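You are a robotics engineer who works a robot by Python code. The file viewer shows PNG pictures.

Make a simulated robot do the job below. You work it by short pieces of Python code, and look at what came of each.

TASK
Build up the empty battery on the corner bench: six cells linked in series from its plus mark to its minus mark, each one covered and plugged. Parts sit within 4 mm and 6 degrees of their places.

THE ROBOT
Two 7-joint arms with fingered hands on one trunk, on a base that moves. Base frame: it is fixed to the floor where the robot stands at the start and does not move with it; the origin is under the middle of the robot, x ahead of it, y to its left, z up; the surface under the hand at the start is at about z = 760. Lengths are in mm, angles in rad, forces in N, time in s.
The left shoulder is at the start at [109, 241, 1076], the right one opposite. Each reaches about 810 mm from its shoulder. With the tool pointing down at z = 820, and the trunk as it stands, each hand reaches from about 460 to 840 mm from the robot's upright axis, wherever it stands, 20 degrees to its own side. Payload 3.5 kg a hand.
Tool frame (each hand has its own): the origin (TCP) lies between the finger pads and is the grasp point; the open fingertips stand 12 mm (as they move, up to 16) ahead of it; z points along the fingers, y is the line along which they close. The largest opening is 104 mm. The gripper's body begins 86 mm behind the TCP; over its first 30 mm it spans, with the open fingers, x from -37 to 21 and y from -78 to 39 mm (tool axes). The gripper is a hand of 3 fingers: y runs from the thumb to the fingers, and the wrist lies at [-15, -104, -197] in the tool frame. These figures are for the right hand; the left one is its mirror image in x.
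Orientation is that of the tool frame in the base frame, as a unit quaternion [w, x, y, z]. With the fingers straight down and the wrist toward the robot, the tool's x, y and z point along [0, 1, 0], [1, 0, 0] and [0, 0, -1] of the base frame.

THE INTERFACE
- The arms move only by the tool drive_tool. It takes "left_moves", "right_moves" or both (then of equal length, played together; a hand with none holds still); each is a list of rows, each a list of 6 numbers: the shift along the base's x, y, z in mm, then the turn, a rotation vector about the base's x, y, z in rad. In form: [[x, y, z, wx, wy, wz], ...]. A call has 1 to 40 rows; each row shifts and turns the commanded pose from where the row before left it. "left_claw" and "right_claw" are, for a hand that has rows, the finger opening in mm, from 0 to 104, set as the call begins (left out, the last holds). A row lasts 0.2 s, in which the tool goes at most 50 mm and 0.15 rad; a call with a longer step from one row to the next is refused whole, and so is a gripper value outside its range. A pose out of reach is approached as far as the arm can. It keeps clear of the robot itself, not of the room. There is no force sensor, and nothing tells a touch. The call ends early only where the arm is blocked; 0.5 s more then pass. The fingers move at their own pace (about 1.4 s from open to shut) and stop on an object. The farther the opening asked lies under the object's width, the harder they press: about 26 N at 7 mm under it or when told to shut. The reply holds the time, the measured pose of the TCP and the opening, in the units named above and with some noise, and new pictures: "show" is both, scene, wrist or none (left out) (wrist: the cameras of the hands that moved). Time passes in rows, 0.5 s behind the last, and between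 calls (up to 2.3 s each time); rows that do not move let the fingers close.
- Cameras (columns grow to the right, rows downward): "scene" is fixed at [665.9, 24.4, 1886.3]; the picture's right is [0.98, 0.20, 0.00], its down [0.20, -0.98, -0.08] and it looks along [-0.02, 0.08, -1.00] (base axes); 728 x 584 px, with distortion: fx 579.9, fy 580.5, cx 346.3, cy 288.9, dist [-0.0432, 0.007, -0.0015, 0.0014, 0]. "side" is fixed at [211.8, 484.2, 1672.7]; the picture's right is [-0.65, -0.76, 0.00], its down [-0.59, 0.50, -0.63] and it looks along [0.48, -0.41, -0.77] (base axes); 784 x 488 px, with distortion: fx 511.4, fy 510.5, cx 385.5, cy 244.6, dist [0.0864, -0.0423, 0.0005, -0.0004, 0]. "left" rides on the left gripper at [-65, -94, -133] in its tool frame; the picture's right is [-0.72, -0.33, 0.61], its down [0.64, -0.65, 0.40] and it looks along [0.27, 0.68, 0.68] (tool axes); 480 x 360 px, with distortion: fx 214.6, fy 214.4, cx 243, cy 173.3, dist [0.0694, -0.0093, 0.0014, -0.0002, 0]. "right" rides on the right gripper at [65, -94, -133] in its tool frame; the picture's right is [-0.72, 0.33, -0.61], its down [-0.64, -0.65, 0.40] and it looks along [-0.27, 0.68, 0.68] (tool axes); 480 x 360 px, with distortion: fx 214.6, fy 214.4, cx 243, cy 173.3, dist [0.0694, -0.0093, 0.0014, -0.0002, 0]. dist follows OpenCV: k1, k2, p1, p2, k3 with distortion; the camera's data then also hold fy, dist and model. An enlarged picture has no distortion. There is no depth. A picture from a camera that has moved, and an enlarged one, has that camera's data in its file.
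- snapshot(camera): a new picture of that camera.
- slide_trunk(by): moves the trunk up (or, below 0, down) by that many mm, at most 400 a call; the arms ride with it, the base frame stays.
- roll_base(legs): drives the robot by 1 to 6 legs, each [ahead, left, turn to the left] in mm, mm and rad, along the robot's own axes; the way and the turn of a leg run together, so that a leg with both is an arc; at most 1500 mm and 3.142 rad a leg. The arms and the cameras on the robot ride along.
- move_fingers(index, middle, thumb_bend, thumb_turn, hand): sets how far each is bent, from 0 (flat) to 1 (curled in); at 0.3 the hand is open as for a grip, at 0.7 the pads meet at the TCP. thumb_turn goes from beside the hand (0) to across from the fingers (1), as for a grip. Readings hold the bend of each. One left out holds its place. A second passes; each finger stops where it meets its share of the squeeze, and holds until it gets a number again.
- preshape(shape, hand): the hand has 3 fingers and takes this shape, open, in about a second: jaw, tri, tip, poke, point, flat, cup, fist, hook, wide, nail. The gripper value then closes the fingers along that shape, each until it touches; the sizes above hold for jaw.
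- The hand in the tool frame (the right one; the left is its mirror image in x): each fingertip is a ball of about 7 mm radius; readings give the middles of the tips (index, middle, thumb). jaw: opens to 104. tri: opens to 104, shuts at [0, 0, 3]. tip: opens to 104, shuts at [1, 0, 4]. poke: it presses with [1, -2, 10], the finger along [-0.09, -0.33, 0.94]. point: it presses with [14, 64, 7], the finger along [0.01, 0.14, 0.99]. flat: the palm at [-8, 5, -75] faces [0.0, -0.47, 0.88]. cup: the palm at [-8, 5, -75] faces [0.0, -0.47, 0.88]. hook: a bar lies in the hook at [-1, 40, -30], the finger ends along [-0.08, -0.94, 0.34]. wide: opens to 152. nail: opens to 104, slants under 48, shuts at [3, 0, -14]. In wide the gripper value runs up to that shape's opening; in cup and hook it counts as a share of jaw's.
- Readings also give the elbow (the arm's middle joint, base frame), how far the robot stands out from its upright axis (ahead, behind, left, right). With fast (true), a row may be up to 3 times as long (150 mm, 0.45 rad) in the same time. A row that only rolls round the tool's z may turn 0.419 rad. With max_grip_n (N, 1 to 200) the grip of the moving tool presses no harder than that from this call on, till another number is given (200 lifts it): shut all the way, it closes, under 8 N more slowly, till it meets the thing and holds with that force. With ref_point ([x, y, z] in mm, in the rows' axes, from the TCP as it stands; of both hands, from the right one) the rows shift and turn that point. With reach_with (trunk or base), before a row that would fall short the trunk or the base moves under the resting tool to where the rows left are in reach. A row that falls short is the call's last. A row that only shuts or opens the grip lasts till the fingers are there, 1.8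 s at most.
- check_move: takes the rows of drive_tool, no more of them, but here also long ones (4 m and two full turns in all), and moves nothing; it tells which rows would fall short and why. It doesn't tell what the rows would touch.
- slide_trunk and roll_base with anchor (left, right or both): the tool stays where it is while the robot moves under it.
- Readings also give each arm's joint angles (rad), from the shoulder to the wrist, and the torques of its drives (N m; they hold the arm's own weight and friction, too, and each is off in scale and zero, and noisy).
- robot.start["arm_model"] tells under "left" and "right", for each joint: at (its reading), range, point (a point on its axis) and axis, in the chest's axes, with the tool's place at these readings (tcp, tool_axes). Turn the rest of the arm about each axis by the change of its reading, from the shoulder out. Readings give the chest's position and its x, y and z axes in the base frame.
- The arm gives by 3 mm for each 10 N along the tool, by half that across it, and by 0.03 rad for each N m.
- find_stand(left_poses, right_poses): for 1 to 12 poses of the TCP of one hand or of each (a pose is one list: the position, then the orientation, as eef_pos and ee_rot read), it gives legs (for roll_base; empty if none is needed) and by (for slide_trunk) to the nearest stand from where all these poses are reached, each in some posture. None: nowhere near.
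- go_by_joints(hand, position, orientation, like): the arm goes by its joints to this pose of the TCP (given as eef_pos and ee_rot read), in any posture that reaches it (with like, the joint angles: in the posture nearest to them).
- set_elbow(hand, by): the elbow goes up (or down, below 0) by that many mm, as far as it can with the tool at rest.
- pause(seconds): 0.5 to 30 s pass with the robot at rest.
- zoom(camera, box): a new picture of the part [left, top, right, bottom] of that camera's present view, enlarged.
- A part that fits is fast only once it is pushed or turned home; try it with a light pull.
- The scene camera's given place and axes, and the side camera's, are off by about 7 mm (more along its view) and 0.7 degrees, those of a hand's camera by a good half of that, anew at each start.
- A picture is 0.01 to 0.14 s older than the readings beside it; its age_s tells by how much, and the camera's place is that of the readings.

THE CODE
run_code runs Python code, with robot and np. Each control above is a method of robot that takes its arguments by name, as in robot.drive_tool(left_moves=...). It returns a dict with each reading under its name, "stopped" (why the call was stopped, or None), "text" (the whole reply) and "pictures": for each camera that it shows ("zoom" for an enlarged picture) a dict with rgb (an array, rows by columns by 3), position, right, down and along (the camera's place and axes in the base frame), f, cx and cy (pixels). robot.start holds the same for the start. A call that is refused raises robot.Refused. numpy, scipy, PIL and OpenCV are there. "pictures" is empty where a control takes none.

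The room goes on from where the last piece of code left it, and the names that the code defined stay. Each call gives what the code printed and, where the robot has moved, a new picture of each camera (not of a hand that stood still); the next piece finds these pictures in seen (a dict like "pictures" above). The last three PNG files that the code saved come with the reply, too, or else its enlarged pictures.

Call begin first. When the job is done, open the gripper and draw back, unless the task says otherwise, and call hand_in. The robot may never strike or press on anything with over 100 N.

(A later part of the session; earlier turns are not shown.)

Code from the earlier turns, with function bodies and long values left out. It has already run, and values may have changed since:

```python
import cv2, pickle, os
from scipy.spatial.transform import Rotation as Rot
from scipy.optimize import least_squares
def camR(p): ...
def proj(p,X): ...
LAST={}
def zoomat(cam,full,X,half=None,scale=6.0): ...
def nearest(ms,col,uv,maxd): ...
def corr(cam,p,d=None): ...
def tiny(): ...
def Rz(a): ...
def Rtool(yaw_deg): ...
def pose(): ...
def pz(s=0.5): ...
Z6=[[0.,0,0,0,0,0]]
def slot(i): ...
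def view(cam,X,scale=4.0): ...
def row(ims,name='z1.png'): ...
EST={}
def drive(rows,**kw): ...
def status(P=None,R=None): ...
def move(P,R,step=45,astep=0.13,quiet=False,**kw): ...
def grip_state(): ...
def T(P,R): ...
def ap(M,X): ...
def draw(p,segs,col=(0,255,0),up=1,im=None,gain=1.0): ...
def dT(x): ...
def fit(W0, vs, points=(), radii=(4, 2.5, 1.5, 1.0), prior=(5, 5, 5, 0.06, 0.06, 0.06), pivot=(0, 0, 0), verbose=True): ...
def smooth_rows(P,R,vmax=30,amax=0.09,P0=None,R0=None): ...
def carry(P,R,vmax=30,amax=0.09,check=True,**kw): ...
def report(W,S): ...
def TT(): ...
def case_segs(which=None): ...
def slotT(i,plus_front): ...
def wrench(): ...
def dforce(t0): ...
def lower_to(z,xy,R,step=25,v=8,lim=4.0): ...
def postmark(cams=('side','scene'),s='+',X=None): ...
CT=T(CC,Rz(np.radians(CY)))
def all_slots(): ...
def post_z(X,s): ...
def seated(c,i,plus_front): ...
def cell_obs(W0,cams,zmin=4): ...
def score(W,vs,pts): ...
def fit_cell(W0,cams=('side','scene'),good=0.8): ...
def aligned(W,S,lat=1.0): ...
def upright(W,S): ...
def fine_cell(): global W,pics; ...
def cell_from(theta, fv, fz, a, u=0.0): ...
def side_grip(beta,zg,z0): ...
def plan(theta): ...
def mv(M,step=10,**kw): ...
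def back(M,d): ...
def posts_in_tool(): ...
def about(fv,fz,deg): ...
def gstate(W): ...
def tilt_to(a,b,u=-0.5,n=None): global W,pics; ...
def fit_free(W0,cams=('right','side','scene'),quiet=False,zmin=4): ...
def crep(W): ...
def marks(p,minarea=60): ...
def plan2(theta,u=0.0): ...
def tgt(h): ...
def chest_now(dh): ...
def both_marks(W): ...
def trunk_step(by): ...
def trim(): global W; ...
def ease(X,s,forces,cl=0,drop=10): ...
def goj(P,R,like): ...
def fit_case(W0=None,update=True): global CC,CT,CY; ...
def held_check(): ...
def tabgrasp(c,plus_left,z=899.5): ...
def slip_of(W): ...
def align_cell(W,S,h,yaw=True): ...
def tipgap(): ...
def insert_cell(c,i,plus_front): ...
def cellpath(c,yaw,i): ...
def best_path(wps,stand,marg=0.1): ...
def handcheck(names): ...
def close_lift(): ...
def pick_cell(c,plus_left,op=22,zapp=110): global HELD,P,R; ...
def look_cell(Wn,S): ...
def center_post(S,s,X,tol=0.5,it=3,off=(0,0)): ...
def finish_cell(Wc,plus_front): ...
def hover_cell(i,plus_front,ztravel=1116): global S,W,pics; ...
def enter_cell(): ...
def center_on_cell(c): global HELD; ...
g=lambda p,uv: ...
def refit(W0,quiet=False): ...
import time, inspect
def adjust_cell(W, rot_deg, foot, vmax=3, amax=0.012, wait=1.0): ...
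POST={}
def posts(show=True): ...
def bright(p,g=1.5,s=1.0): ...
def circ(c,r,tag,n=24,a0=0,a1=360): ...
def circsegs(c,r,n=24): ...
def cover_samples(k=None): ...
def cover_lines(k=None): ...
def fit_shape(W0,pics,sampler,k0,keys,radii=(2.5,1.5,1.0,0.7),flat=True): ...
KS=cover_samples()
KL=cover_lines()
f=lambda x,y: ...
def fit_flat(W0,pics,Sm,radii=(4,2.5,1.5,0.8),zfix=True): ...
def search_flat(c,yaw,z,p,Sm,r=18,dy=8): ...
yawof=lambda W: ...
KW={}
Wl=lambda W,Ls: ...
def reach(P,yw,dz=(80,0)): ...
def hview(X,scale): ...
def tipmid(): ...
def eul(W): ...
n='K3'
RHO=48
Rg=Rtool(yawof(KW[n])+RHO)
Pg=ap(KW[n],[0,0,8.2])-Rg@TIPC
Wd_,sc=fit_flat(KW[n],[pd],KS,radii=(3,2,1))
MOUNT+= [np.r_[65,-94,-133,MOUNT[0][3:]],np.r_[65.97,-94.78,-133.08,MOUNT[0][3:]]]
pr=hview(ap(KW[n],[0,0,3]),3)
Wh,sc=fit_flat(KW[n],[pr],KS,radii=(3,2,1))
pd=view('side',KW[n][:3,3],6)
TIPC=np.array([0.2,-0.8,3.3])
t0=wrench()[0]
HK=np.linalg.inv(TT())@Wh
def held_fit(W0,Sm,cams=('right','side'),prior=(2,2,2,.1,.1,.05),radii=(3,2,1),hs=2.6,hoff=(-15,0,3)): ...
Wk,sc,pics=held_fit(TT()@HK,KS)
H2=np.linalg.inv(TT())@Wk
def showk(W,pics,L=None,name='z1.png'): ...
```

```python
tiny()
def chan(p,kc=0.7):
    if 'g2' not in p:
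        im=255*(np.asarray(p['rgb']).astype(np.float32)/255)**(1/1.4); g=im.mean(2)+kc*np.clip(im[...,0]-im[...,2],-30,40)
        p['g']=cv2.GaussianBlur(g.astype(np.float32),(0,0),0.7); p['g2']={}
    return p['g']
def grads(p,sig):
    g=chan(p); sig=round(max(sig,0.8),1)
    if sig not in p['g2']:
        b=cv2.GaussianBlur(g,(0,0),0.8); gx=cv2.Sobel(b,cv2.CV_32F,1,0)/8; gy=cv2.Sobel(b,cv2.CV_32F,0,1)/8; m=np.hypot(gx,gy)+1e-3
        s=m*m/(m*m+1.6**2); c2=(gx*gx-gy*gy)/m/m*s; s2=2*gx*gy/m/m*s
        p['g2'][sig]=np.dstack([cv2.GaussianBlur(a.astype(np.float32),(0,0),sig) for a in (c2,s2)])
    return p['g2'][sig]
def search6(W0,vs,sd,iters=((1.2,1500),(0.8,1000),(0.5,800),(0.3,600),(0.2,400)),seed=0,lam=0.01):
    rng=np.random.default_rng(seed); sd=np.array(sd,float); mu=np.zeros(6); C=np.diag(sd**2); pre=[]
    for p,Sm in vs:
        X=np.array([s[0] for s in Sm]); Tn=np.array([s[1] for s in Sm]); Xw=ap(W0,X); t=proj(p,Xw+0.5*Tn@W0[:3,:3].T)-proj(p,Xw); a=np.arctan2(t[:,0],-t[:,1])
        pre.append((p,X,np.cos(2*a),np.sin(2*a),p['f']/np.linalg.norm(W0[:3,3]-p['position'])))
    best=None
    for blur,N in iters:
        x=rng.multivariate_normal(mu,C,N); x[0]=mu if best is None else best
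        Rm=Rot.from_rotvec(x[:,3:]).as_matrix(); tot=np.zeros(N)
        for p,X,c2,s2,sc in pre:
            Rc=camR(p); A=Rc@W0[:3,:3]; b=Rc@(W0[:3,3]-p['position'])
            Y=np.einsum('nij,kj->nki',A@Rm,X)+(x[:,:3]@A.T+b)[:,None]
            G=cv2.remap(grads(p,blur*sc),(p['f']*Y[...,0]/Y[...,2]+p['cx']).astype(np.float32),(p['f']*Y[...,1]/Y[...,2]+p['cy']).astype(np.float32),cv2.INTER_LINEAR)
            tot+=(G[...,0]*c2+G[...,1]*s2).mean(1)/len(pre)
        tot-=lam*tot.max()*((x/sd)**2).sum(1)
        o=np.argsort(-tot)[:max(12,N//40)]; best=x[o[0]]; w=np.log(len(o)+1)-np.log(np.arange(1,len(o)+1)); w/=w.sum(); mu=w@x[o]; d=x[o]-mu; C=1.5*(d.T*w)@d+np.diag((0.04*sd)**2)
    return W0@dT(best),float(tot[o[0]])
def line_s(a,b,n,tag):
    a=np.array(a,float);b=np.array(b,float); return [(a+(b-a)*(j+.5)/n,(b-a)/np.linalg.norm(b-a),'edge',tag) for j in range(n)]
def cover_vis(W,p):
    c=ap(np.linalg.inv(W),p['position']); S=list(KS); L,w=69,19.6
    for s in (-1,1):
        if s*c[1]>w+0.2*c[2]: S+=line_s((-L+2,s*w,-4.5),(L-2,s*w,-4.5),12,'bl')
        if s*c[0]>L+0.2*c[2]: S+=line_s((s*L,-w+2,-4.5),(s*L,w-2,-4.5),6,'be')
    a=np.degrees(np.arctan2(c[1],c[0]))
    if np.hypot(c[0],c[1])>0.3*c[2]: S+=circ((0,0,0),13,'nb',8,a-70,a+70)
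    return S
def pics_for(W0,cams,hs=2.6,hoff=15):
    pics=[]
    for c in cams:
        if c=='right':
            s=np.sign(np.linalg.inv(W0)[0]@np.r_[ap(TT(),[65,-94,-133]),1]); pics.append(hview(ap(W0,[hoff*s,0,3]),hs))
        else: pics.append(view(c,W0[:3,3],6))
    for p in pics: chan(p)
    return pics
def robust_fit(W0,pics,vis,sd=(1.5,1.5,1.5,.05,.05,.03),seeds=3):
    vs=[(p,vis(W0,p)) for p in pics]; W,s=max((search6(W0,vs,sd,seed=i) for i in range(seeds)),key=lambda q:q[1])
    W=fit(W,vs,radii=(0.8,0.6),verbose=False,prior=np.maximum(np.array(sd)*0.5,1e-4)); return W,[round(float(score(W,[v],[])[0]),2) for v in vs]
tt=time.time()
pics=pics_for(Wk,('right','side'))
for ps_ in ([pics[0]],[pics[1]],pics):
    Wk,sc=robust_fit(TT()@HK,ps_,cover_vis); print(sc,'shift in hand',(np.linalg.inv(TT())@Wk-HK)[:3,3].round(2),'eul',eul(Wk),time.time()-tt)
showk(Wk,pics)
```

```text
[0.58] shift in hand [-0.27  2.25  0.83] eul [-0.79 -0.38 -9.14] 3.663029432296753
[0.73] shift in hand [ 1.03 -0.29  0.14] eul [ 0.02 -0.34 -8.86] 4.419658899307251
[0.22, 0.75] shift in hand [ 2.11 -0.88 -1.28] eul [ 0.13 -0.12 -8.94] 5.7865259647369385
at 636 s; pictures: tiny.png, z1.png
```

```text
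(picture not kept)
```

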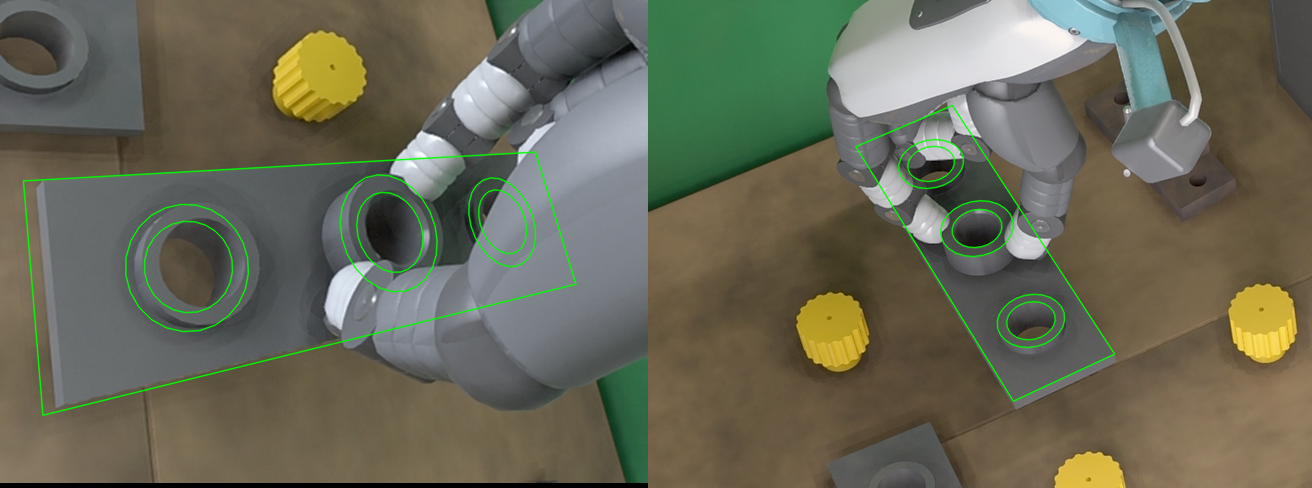

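```python
tiny()
Wk,sc=robust_fit(TT()@HK,[pics[1]],cover_vis); HK=np.linalg.inv(TT())@Wk
def register(p,pos_sd,rot_sd,verbose=True):
    ms=marks(p,150); pr=[]
    for (i,u),X in POST.items():
        s='+' if (u<0)==(i%2==1) else '-'; sc=p['f']/np.linalg.norm(X-p['position']); m=nearest(ms,s,proj(p,X)[0],5*sc)
        if m is not None and m[2]>0.85*np.pi*(7.5*sc)**2: pr.append((X,m[1],sc))
    if not pr: print('no marks'); return p
    X=np.array([q[0] for q in pr]); uv=np.array([q[1] for q in pr]); sc=np.array([q[2] for q in pr])[:,None]
    res=lambda d:np.r_[((proj(corr('x',p,d),X)-uv)/sc/0.2).ravel(),d[:3]/pos_sd,d[3:]/rot_sd]
    d=least_squares(res,np.zeros(6),loss='soft_l1').x; q=corr('x',p,d)
    if verbose: print('  reg n',len(pr),'shift',(q['position']-p['position']).round(1),'res %.2f'%np.abs((proj(q,X)-uv)/sc).max(),end=';')
    return q
def slotK(i,z):
    a,b=POST[i,-43],POST[i,43]; return T(np.r_[(a+b)[:2]/2,z],Rz(np.arctan2(b[1]-a[1],b[0]-a[0])))
def look_cover(W0,cams=('right','side','scene'),sd=(1.5,1.5,1.5,.04,.04,.03)):
    pics=pics_for(W0,cams,hs=2.0,hoff=25)
    pics=[register(p,*((1.5,0.005) if c=='right' else (0.7,1e-5))) for p,c in zip(pics,cams)]
    W,sc=robust_fit(W0,pics,cover_vis,sd=sd); print(' sc',sc); return W,pics
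def rel(W,G):
    D=np.linalg.inv(G)@W; return D[:3,3].round(2),eul(D)
SI=3; ZC=930.4+4.5
G=slotK(SI,973)@np.linalg.inv(HK)
carry(np.r_[EST['P'][:2]-[20,20],1005],EST['R'],vmax=35); carry(G[:3,3]+[0,0,20],G[:3,:3],vmax=35); carry(G[:3,3],G[:3,:3],vmax=8)
Wk,pics=look_cover(TT()@HK); print(rel(Wk,slotK(SI,ZC))); showk(Wk,pics)
```

```text
est [ 867.5  176.2 1004.9] err [1.1 1.4 0.1] [ 0.05 -0.09  0.01] raw [867.0, 175.5, 1004.9] open 24.5 elbz 1217.0
est [ 845.6  -49.4 1004. ] err [-0.6 -2.5  0.2] [-0.1   0.04  0.23] raw [845.6, -49.4, 1004.0] open 24.5 elbz 1206.4
est [844.9 -52.3 984.4] err [ 0.1  0.3 -0.2] [-0.12  0.05 -0.02] raw [844.8, -52.5, 984.6] open 24.5 elbz 1198.1
  reg n 6 shift [-0.6 -0.7  0.9] res 1.11;  reg n 9 shift [ 0.5 -0.8 -0.6] res 0.15;  reg n 4 shift [0. 0. 0.] res 0.04; sc [0.54, 0.62, 0.41]
(array([ 1.99, -0.48, 37.67]), array([-0.67, -0.34,  0.23]))
at 642 s; pictures: scene, right, side, tiny.png, z1.png
```

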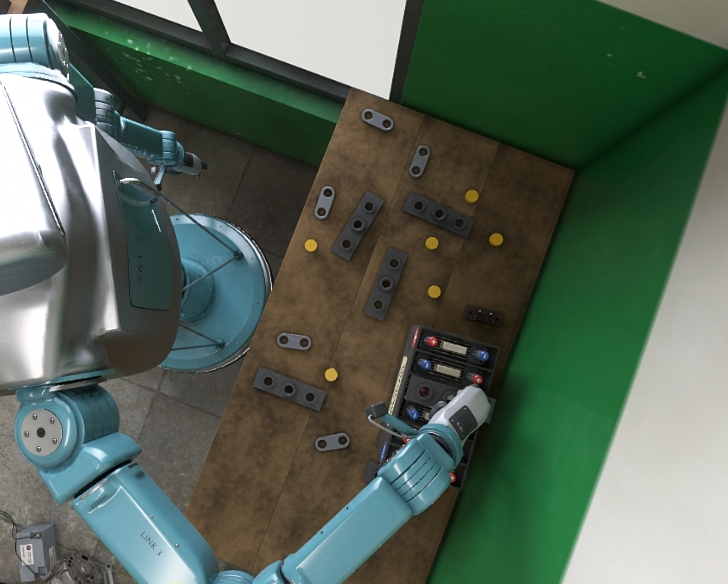

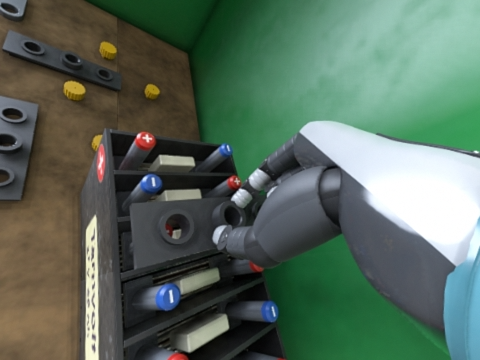

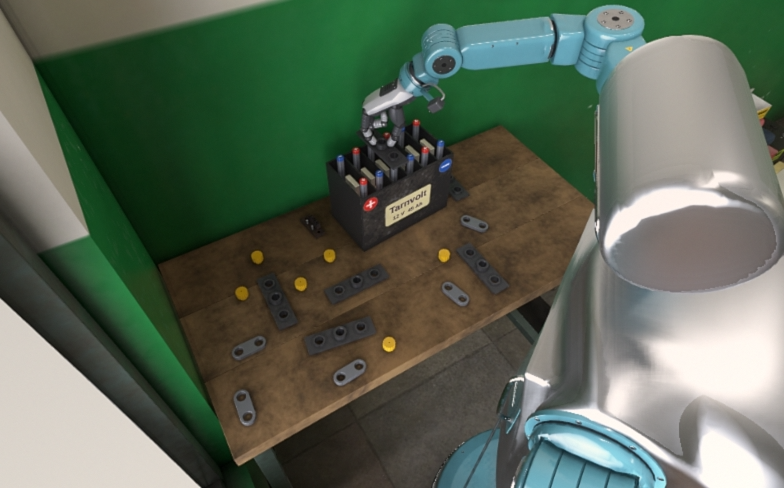

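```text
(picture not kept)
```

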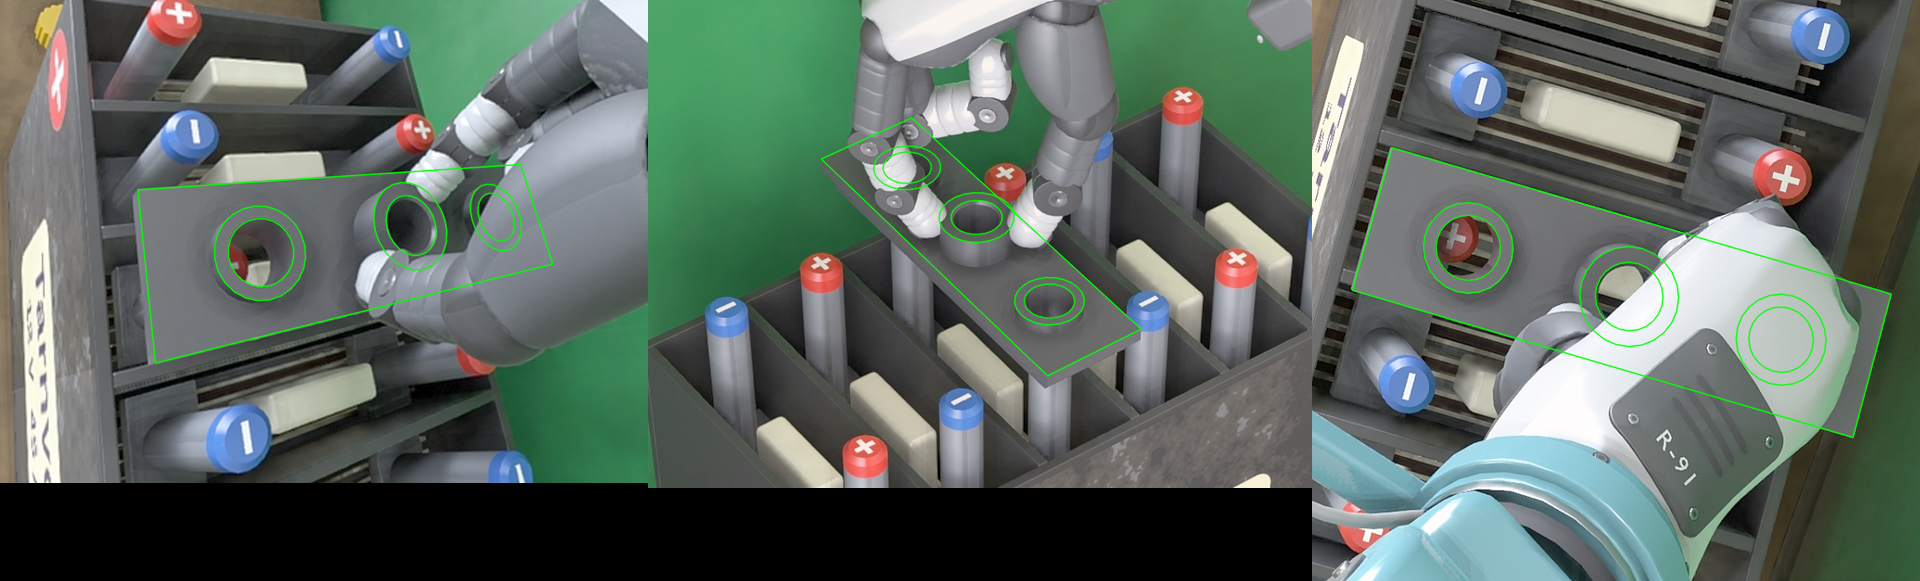

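```python
tiny()
def correct(W,G,gain=1.0,tilt=True,vmax=4,wait=0.0):
    # move so that the held part goes from W to G
    w=Rot.from_matrix(G[:3,:3]@W[:3,:3].T).as_rotvec()
    if not tilt: w[:2]=0
    Rr=Rot.from_rotvec(w*gain).as_matrix(); d=G[:3,3]-W[:3,3]; d[:2]*=gain
    Wn=T(W[:3,3]+d,Rr@W[:3,:3]); M=Wn@np.linalg.inv(W)@TT()
    drive(smooth_rows(M[:3,3],M[:3,:3],vmax=vmax,amax=0.02))
    if wait: pz(wait)
    return Wn
for j in range(3):
    Wn=correct(Wk,slotK(SI,963.5)); Wk,pics=look_cover(Wn); e,a=rel(Wk,slotK(SI,ZC)); print(e,a); status()
    if abs(e[0])<0.6 and abs(e[1])+43*abs(np.radians(a[2]))<0.7: break
showk(Wk,pics)
```

```text
reg n 5 shift [-0.5 -0.9  2.9] res 0.64;  reg n 9 shift [ 0.5 -0.7 -0.6] res 0.18;  reg n 4 shift [-0.  -0.  -0.1] res 0.02; sc [0.45, 0.61, 0.42]
[-0.25 -0.62 29.36] [-0.   -0.07  0.31]
est [843.  -52.3 975.4] raw [843.0, -53.1, 975.4] open 24.5 elbz 1195.2
  reg n 6 shift [ 0.1 -0.7  2.7] res 0.71;  reg n 9 shift [ 0.5 -0.7 -0.6] res 0.19;  reg n 4 shift [-0.  -0.  -0.1] res 0.02; sc [0.42, 0.58, 0.42]
[ 0.79 -0.55 28.52] [-0.1  -0.2  -0.16]
est [843.4 -51.9 974.5] raw [843.6, -52.3, 974.3] open 24.5 elbz 1194.9
  reg n 5 shift [-0.2 -0.2  1.9] res 0.68;  reg n 9 shift [ 0.5 -0.7 -0.6] res 0.19;  reg n 4 shift [-0.  -0.  -0.1] res 0.02; sc [0.47, 0.61, 0.42]
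[-0.87  0.39 27.91] [-0.11  0.03 -0.1 ]
est [842.5 -51.  974.5] raw [842.0, -50.5, 974.5] open 24.5 elbz 1194.9
at 645 s; pictures: scene, right, side, tiny.png, z1.png
```

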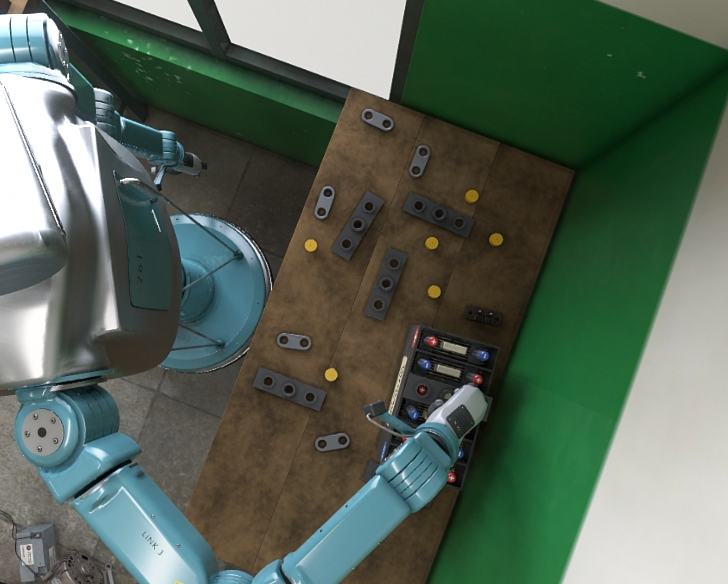

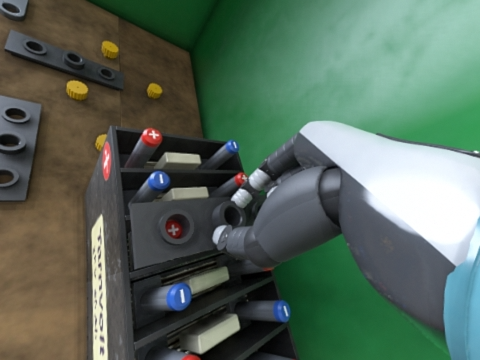

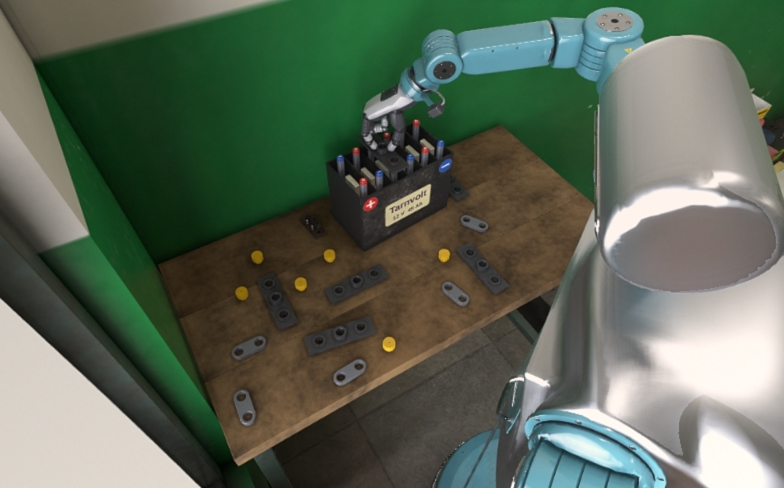

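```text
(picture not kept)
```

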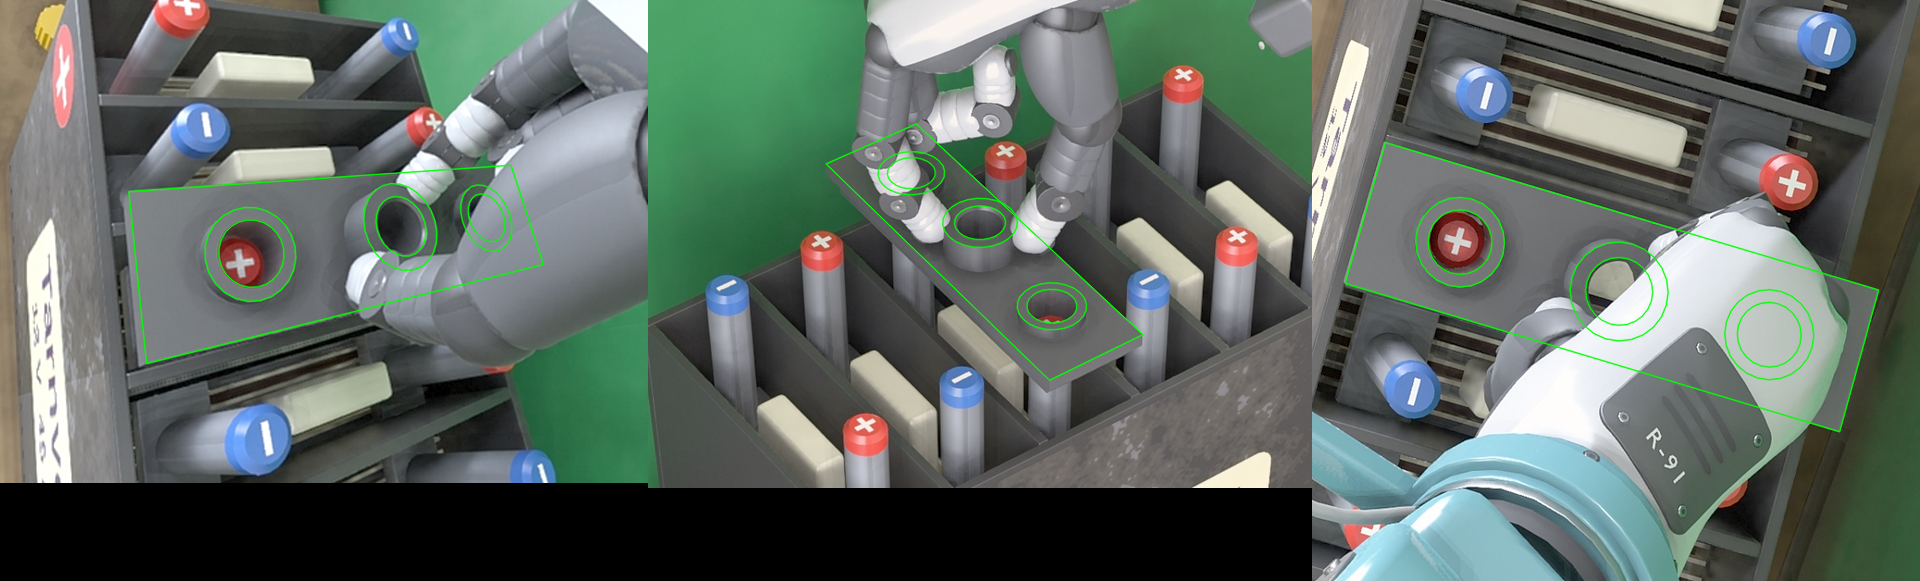

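```python
tiny()
def down(dz,step=2.0,xy=(0,0)):
    n=max(1,int(np.ceil(abs(dz)/step))); drive([[float(xy[0]/n),float(xy[1]/n),-float(dz/n),0,0,0]]*n)
t0=wrench()[0]; down(7); print(dforce(t0).round(1))
Wk,pics=look_cover(T([0,0,-7],np.eye(3))@Wk); e,a=rel(Wk,slotK(SI,ZC)); print(e,a)
if e[2]<22.5 and max(abs(a[:2]))<2.5:
    t0=wrench()[0]; dz=e[2]-8; down(dz,3); print(dforce(t0).round(1))
    Wk,pics=look_cover(T([0,0,-dz],np.eye(3))@Wk); e,a=rel(Wk,slotK(SI,ZC)); print(e,a,'slot',rel(Wk,T(np.r_[slot(SI)[:2],ZC],CT[:3,:3])))
showk(Wk,pics)
```

```text
[ 2.1  0.9 -1.8]
  reg n 5 shift [-0.5  0.2  1.3] res 1.22;  reg n 9 shift [ 0.4 -0.7 -0.4] res 0.57;  reg n 5 shift [0. 0. 0.] res 0.05; sc [0.54, 0.62, 0.47]
[-0.8   0.44 20.75] [ 0.05  0.23 -0.15]
[-0.9  0.2  0.4]
  reg n 4 shift [0.6 1.3 1.5] res 0.47;  reg n 9 shift [ 0.5 -0.7 -0.6] res 0.20;  reg n 5 shift [-0.  0. -0.] res 0.02; sc [0.37, 0.54, 0.35]
[0.7  0.19 8.22] [-1.13  0.39  1.01] slot (array([1.57, 0.37, 8.22]), array([-1.13,  0.39,  0.57]))
at 648 s; pictures: scene, right, side, tiny.png, z1.png
```

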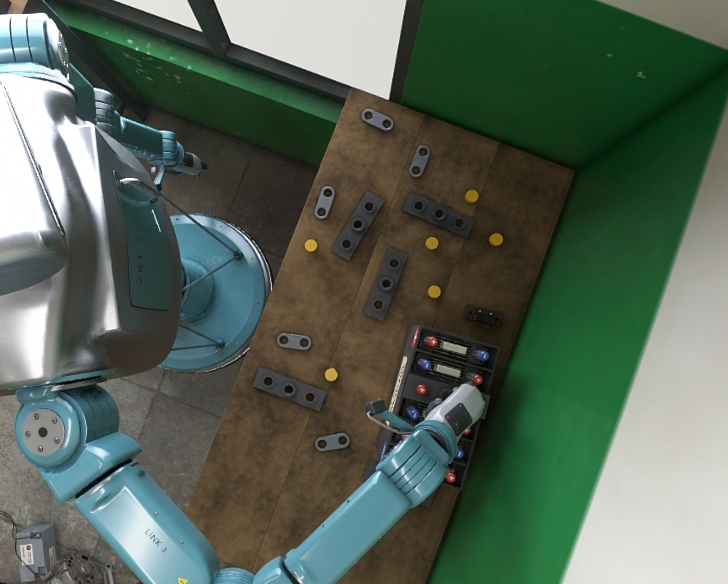

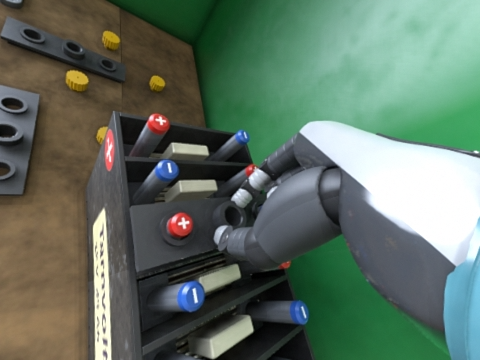

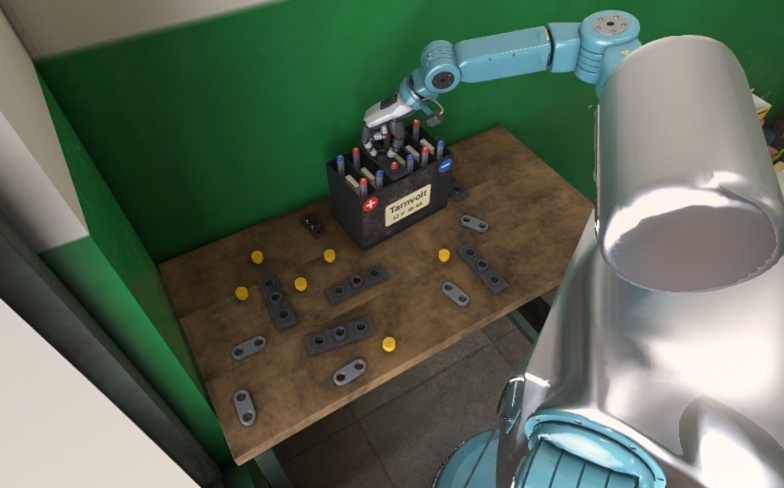

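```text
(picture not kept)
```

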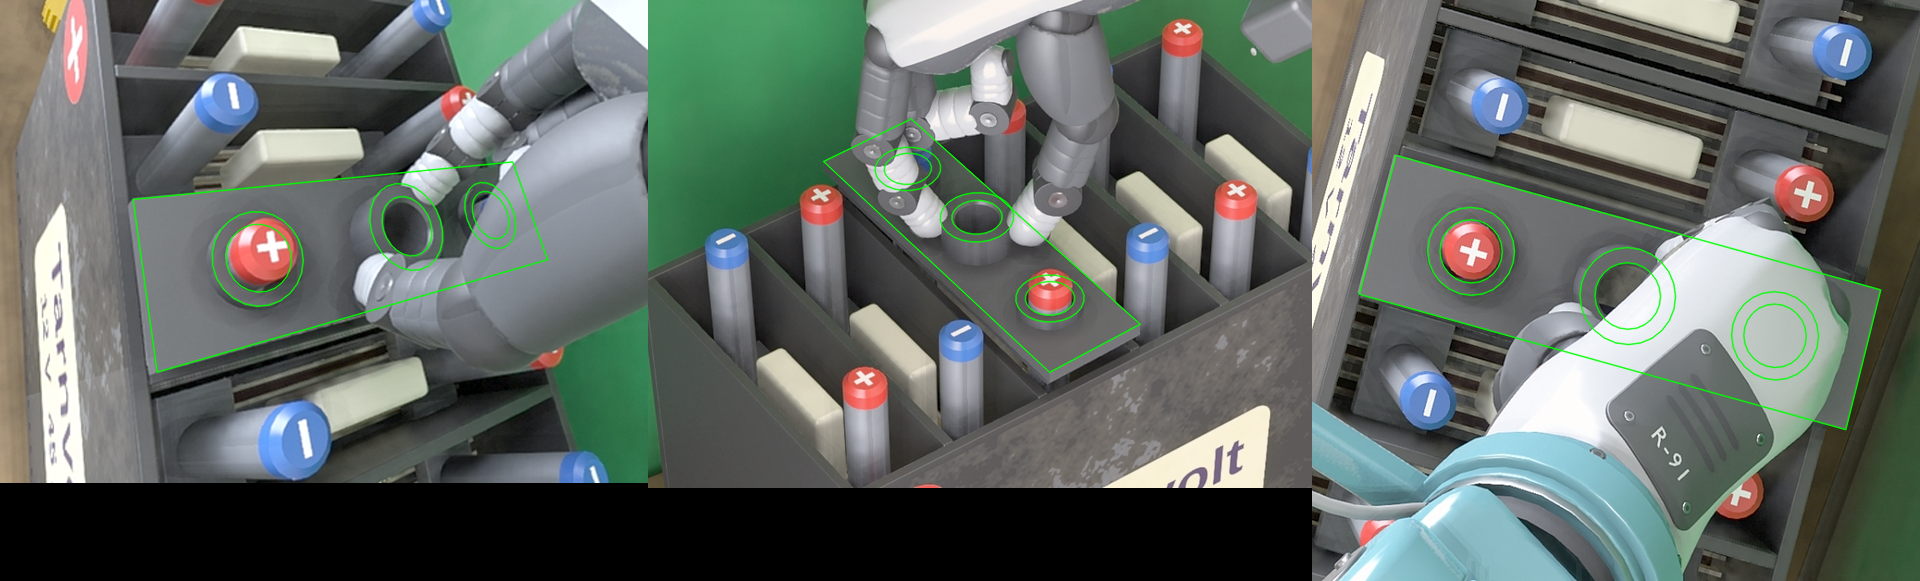

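```python
tiny()
def slotC(i,z): return T(np.r_[slot(i)[:2],z],CT[:3,:3])
for j in range(2):
    Wn=correct(Wk,slotC(SI,ZC+7),gain=0.9); Wk,pics=look_cover(Wn); e,a=rel(Wk,slotC(SI,ZC)); print(e,a)
    if abs(e[0])<0.5 and abs(e[1])+64*abs(np.radians(a[2]))<0.6: break
t0=wrench()[0]; down(4,1.5); print(dforce(t0).round(1))
Wk,pics=look_cover(T([0,0,-3],np.eye(3))@Wk,sd=(1,1,2,.04,.04,.02)); e,a=rel(Wk,slotC(SI,ZC)); print(e,a); status()
showk(Wk,pics)
```

```text
reg n 4 shift [0.2 0.1 1. ] res 0.12;  reg n 9 shift [ 0.5 -0.7 -0.5] res 0.18;  reg n 5 shift [-0.  0. -0.] res 0.02; sc [0.5, 0.57, 0.42]
[-0.32  0.12  7.78] [-0.55 -0.07 -0.1 ]
[ 3.8  1.9 -2.3]
  reg n 4 shift [ 0.1 -0.3  1.6] res 0.12;  reg n 9 shift [ 0.6 -0.7 -0.5] res 0.17;  reg n 5 shift [ 0. -0.  0.] res 0.03; sc [0.46, 0.58, 0.41]
[-0.31  0.12  4.92] [-0.74  0.11 -0.04]
est [841.4 -51.5 950.1] raw [841.6, -51.3, 951.5] open 25.6 elbz 1189.7
at 649 s; pictures: scene, right, side, tiny.png, z1.png
```

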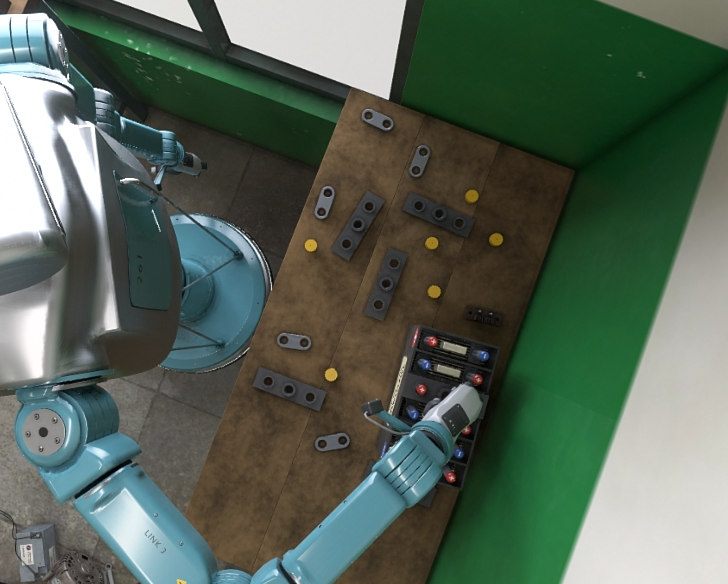

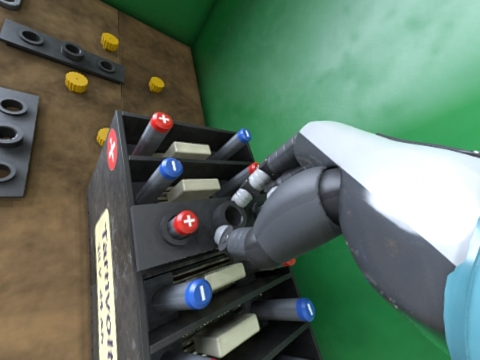

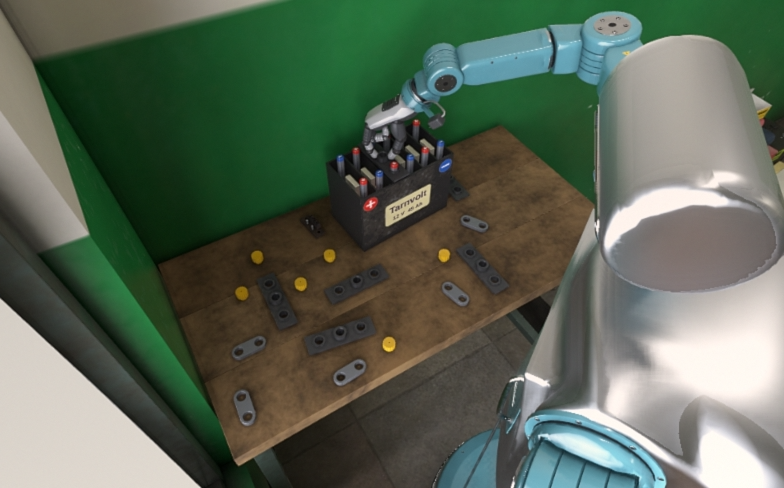

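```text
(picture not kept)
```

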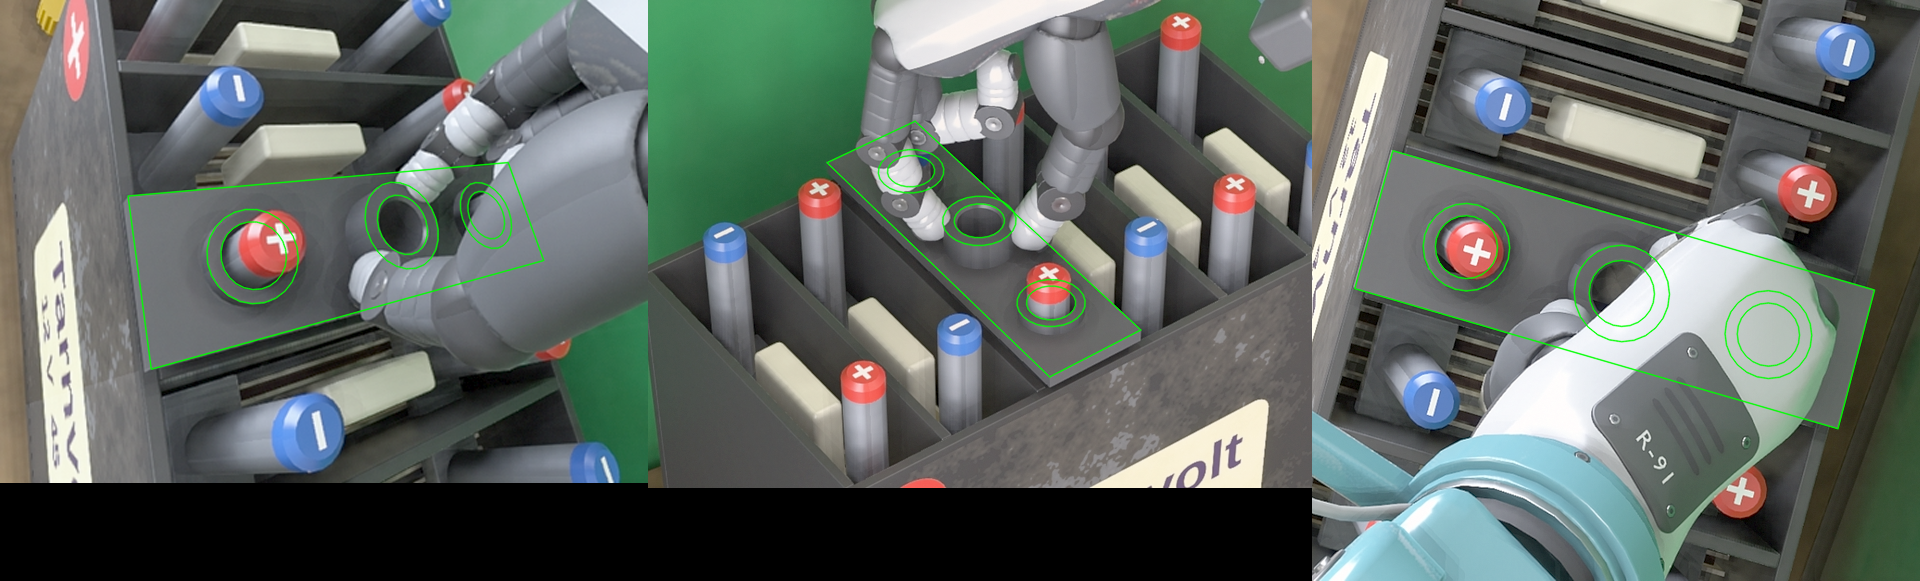

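```python
tiny()
down(2.5,1.3); print(dforce(t0).round(1))
Wk,pics=look_cover(T([0,0,-1.3],np.eye(3))@Wk,sd=(1,1,2,.04,.04,.02)); e,a=rel(Wk,slotC(SI,ZC)); print(e,a); status()
if e[2]<3.5:
    down(e[2]+0.8,1.3); print(dforce(t0).round(1))
    Wk,pics=look_cover(slotC(SI,ZC+0.5),sd=(1,1,2,.04,.04,.02)); e,a=rel(Wk,slotC(SI,ZC)); print(e,a); status()
showk(Wk,pics)
```

```text
[ 3.9  2.  -2.4]
  reg n 4 shift [ 0.2 -0.1  1.2] res 0.20;  reg n 9 shift [ 0.5 -0.7 -0.5] res 0.21;  reg n 6 shift [ 0. -0.  0.] res 0.03; sc [0.49, 0.65, 0.44]
[-0.26  0.21  1.52] [-0.63  0.27  0.19]
est [841.3 -51.3 947.4] raw [841.0, -51.0, 946.8] open 25.6 elbz 1188.4
[ 3.3  1.9 -3.8]
  reg n 4 shift [ 0.3 -0.6  1.7] res 0.10;  reg n 9 shift [ 0.5 -0.7 -0.5] res 0.24;  reg n 6 shift [ 0.  -0.   0.1] res 0.04; sc [0.45, 0.61, 0.46]
[-0.26 -0.02  0.84] [ 0.19 -0.02 -0.66]
est [841.3 -51.4 945.6] raw [841.3, -51.6, 946.6] open 24.7 elbz 1187.0
at 651 s; pictures: scene, right, side, tiny.png, z1.png
```

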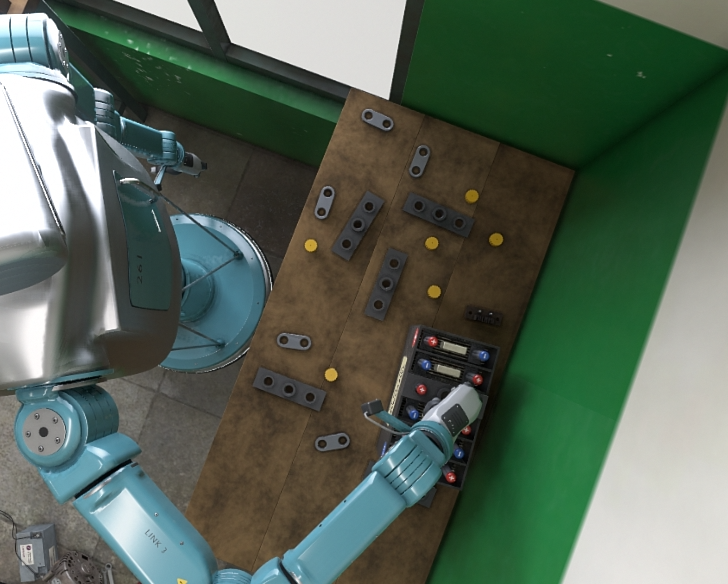

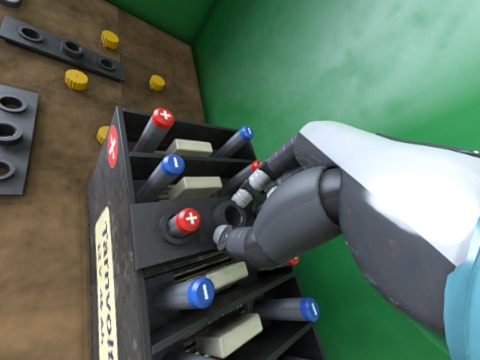

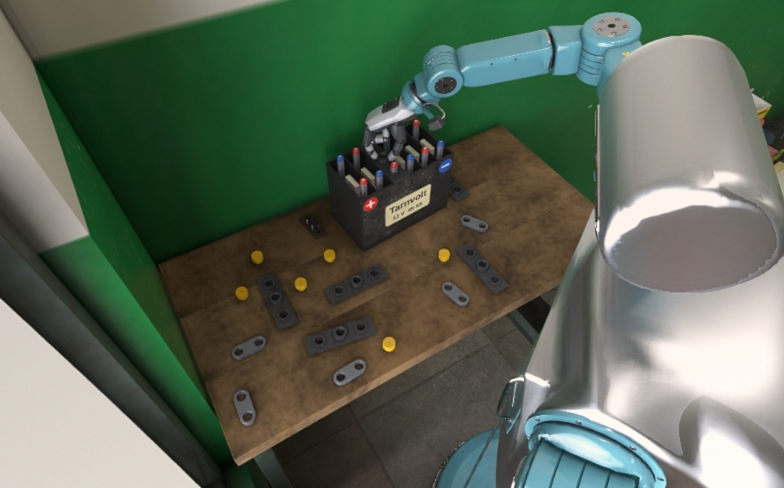

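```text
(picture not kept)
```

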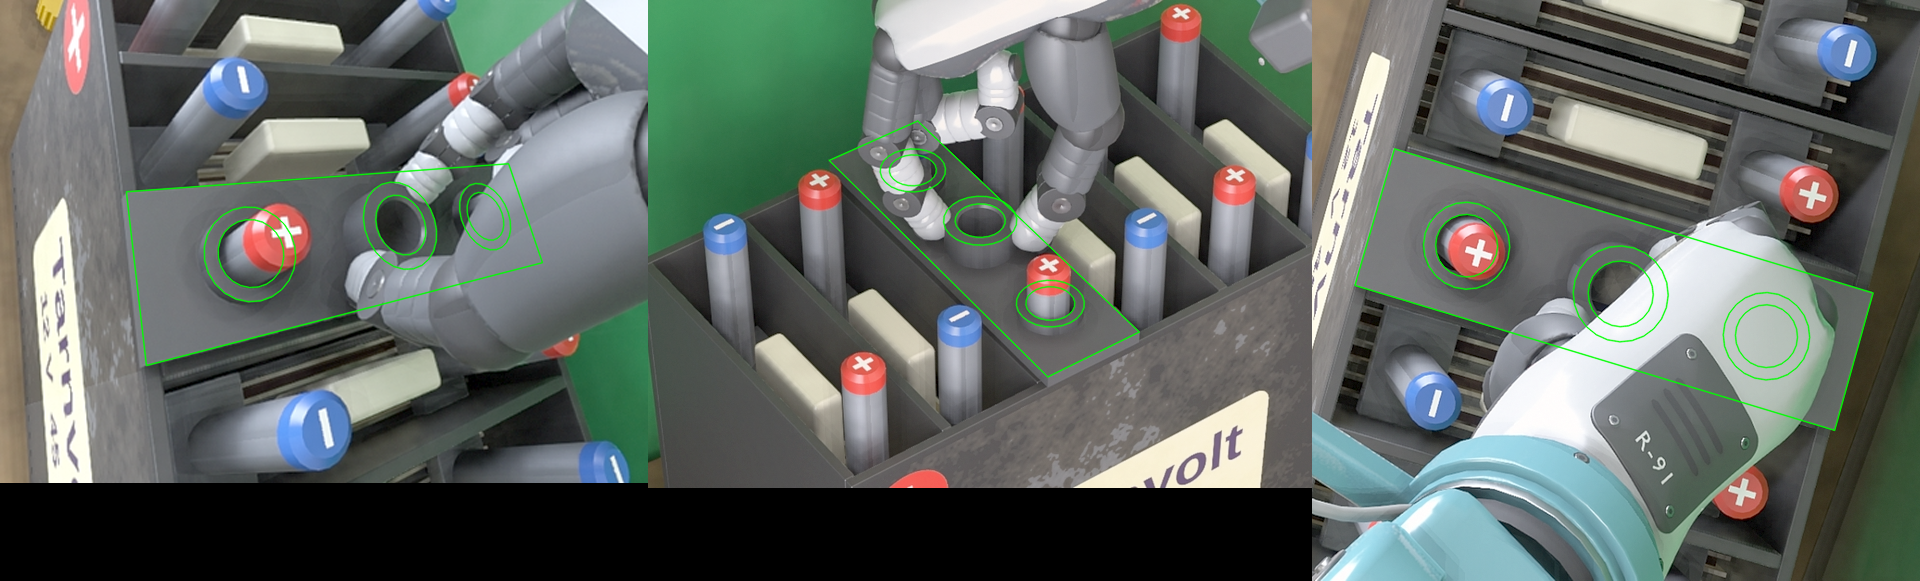

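```python
tiny()
for j in range(2):
    down(1.6,0.8); print(dforce(t0).round(1))
    Wk,pics=look_cover(slotC(SI,ZC+0.5),sd=(1,1,1,.02,.02,.02)); e,a=rel(Wk,slotC(SI,ZC)); print(e,a); status(); print(LAST['right_fingertips'])
pz_=view('side',ap(slotC(SI,ZC),[-60,0,0]),12); row([bright(pz_,1.6)])
```

```text
[ 3.7  2.5 -6.9]
  reg n 4 shift [ 0.3 -0.3  0.6] res 0.10;  reg n 9 shift [ 0.5 -0.7 -0.5] res 0.22;  reg n 6 shift [ 0.  -0.   0.1] res 0.03; sc [0.46, 0.62, 0.45]
[-0.26 -0.01  0.82] [ 0.18 -0.03 -0.66]
est [841.3 -51.5 946.6] raw [841.3, -51.5, 946.6] open 24.7 elbz 1186.6
[[0.2, 17.7, 3.1], [-8.5, -3.2, -57.8], [-0.6, -17.3, 1.3]]
[ 3.1  2.6 -7.8]
  reg n 4 shift [ 0.2 -0.1  2.1] res 0.13;  reg n 9 shift [ 0.5 -0.7 -0.5] res 0.22;  reg n 6 shift [ 0.  -0.   0.1] res 0.03; sc [0.44, 0.61, 0.44]
[-0.26  0.    0.83] [ 0.21 -0.04 -0.64]
est [841.3 -51.5 945. ] raw [841.3, -51.4, 946.5] open 24.7 elbz 1186.6
[[0.2, 17.7, 3.1], [-8.5, -3.2, -57.8], [-0.6, -17.3, 1.3]]
at 652 s; pictures: scene, side, tiny.png, z1.png
```

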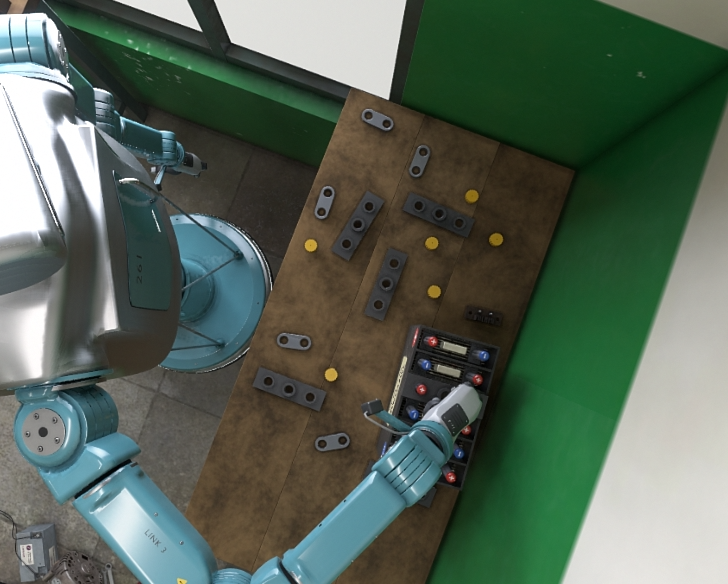

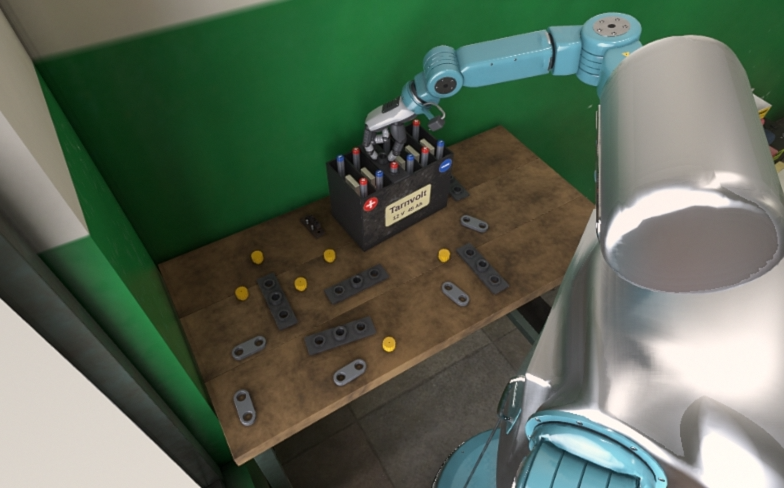

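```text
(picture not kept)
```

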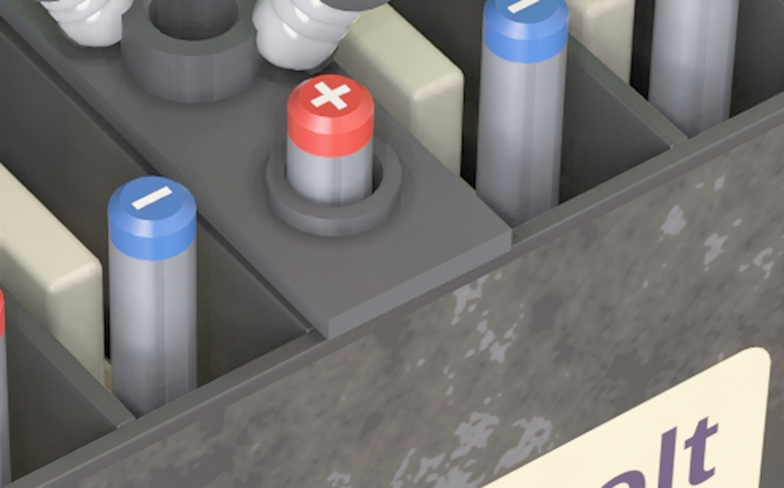

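```python
tiny()
ZC=935.7
down(-7.5,1.5); print(dforce(t0).round(1))
Wk,pics=look_cover(slotC(SI,ZC+1),sd=(1,1,2,.02,.02,.02)); e,a=rel(Wk,slotC(SI,ZC)); print(e,a); status()
down(6,1.5); print(dforce(t0).round(1))
Wk,pics=look_cover(slotC(SI,ZC),sd=(1,1,2,.02,.02,.02)); e,a=rel(Wk,slotC(SI,ZC)); print(e,a); status()
```

```text
[ 1.3  1.4 -0.1]
  reg n 4 shift [ 0.1 -0.7  0.6] res 0.08;  reg n 9 shift [ 0.6 -0.7 -0.5] res 0.19;  reg n 6 shift [ 0. -0.  0.] res 0.02; sc [0.5, 0.56, 0.44]
[-0.3   0.22  1.1 ] [-1.96 -0.23 -0.61]
est [841.5 -50.9 948.2] raw [841.5, -50.9, 948.2] open 24.6 elbz 1186.8
[ 3.3  3.  -6.8]
  reg n 4 shift [-0.5 -1.3  0.4] res 0.05;  reg n 9 shift [ 0.5 -0.7 -0.5] res 0.21;  reg n 6 shift [ 0.  -0.   0.1] res 0.04; sc [0.47, 0.58, 0.44]
[-0.28  0.3   0.03] [ 0.1  -0.08 -0.36]
est [842.2 -50.  946.6] raw [842.2, -50.0, 946.6] open 24.6 elbz 1186.1
at 654 s; pictures: scene, side, tiny.png
```

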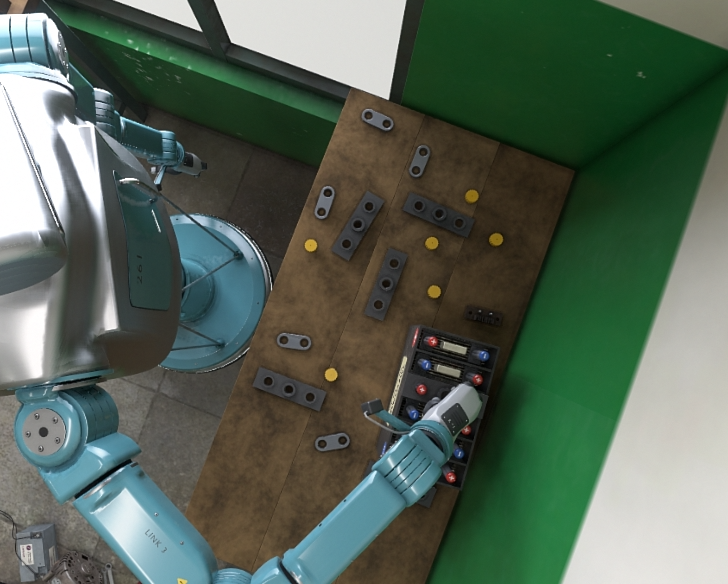

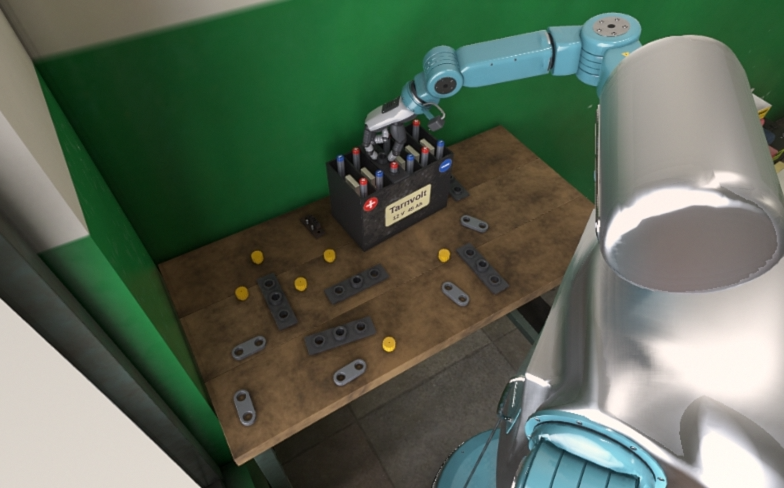

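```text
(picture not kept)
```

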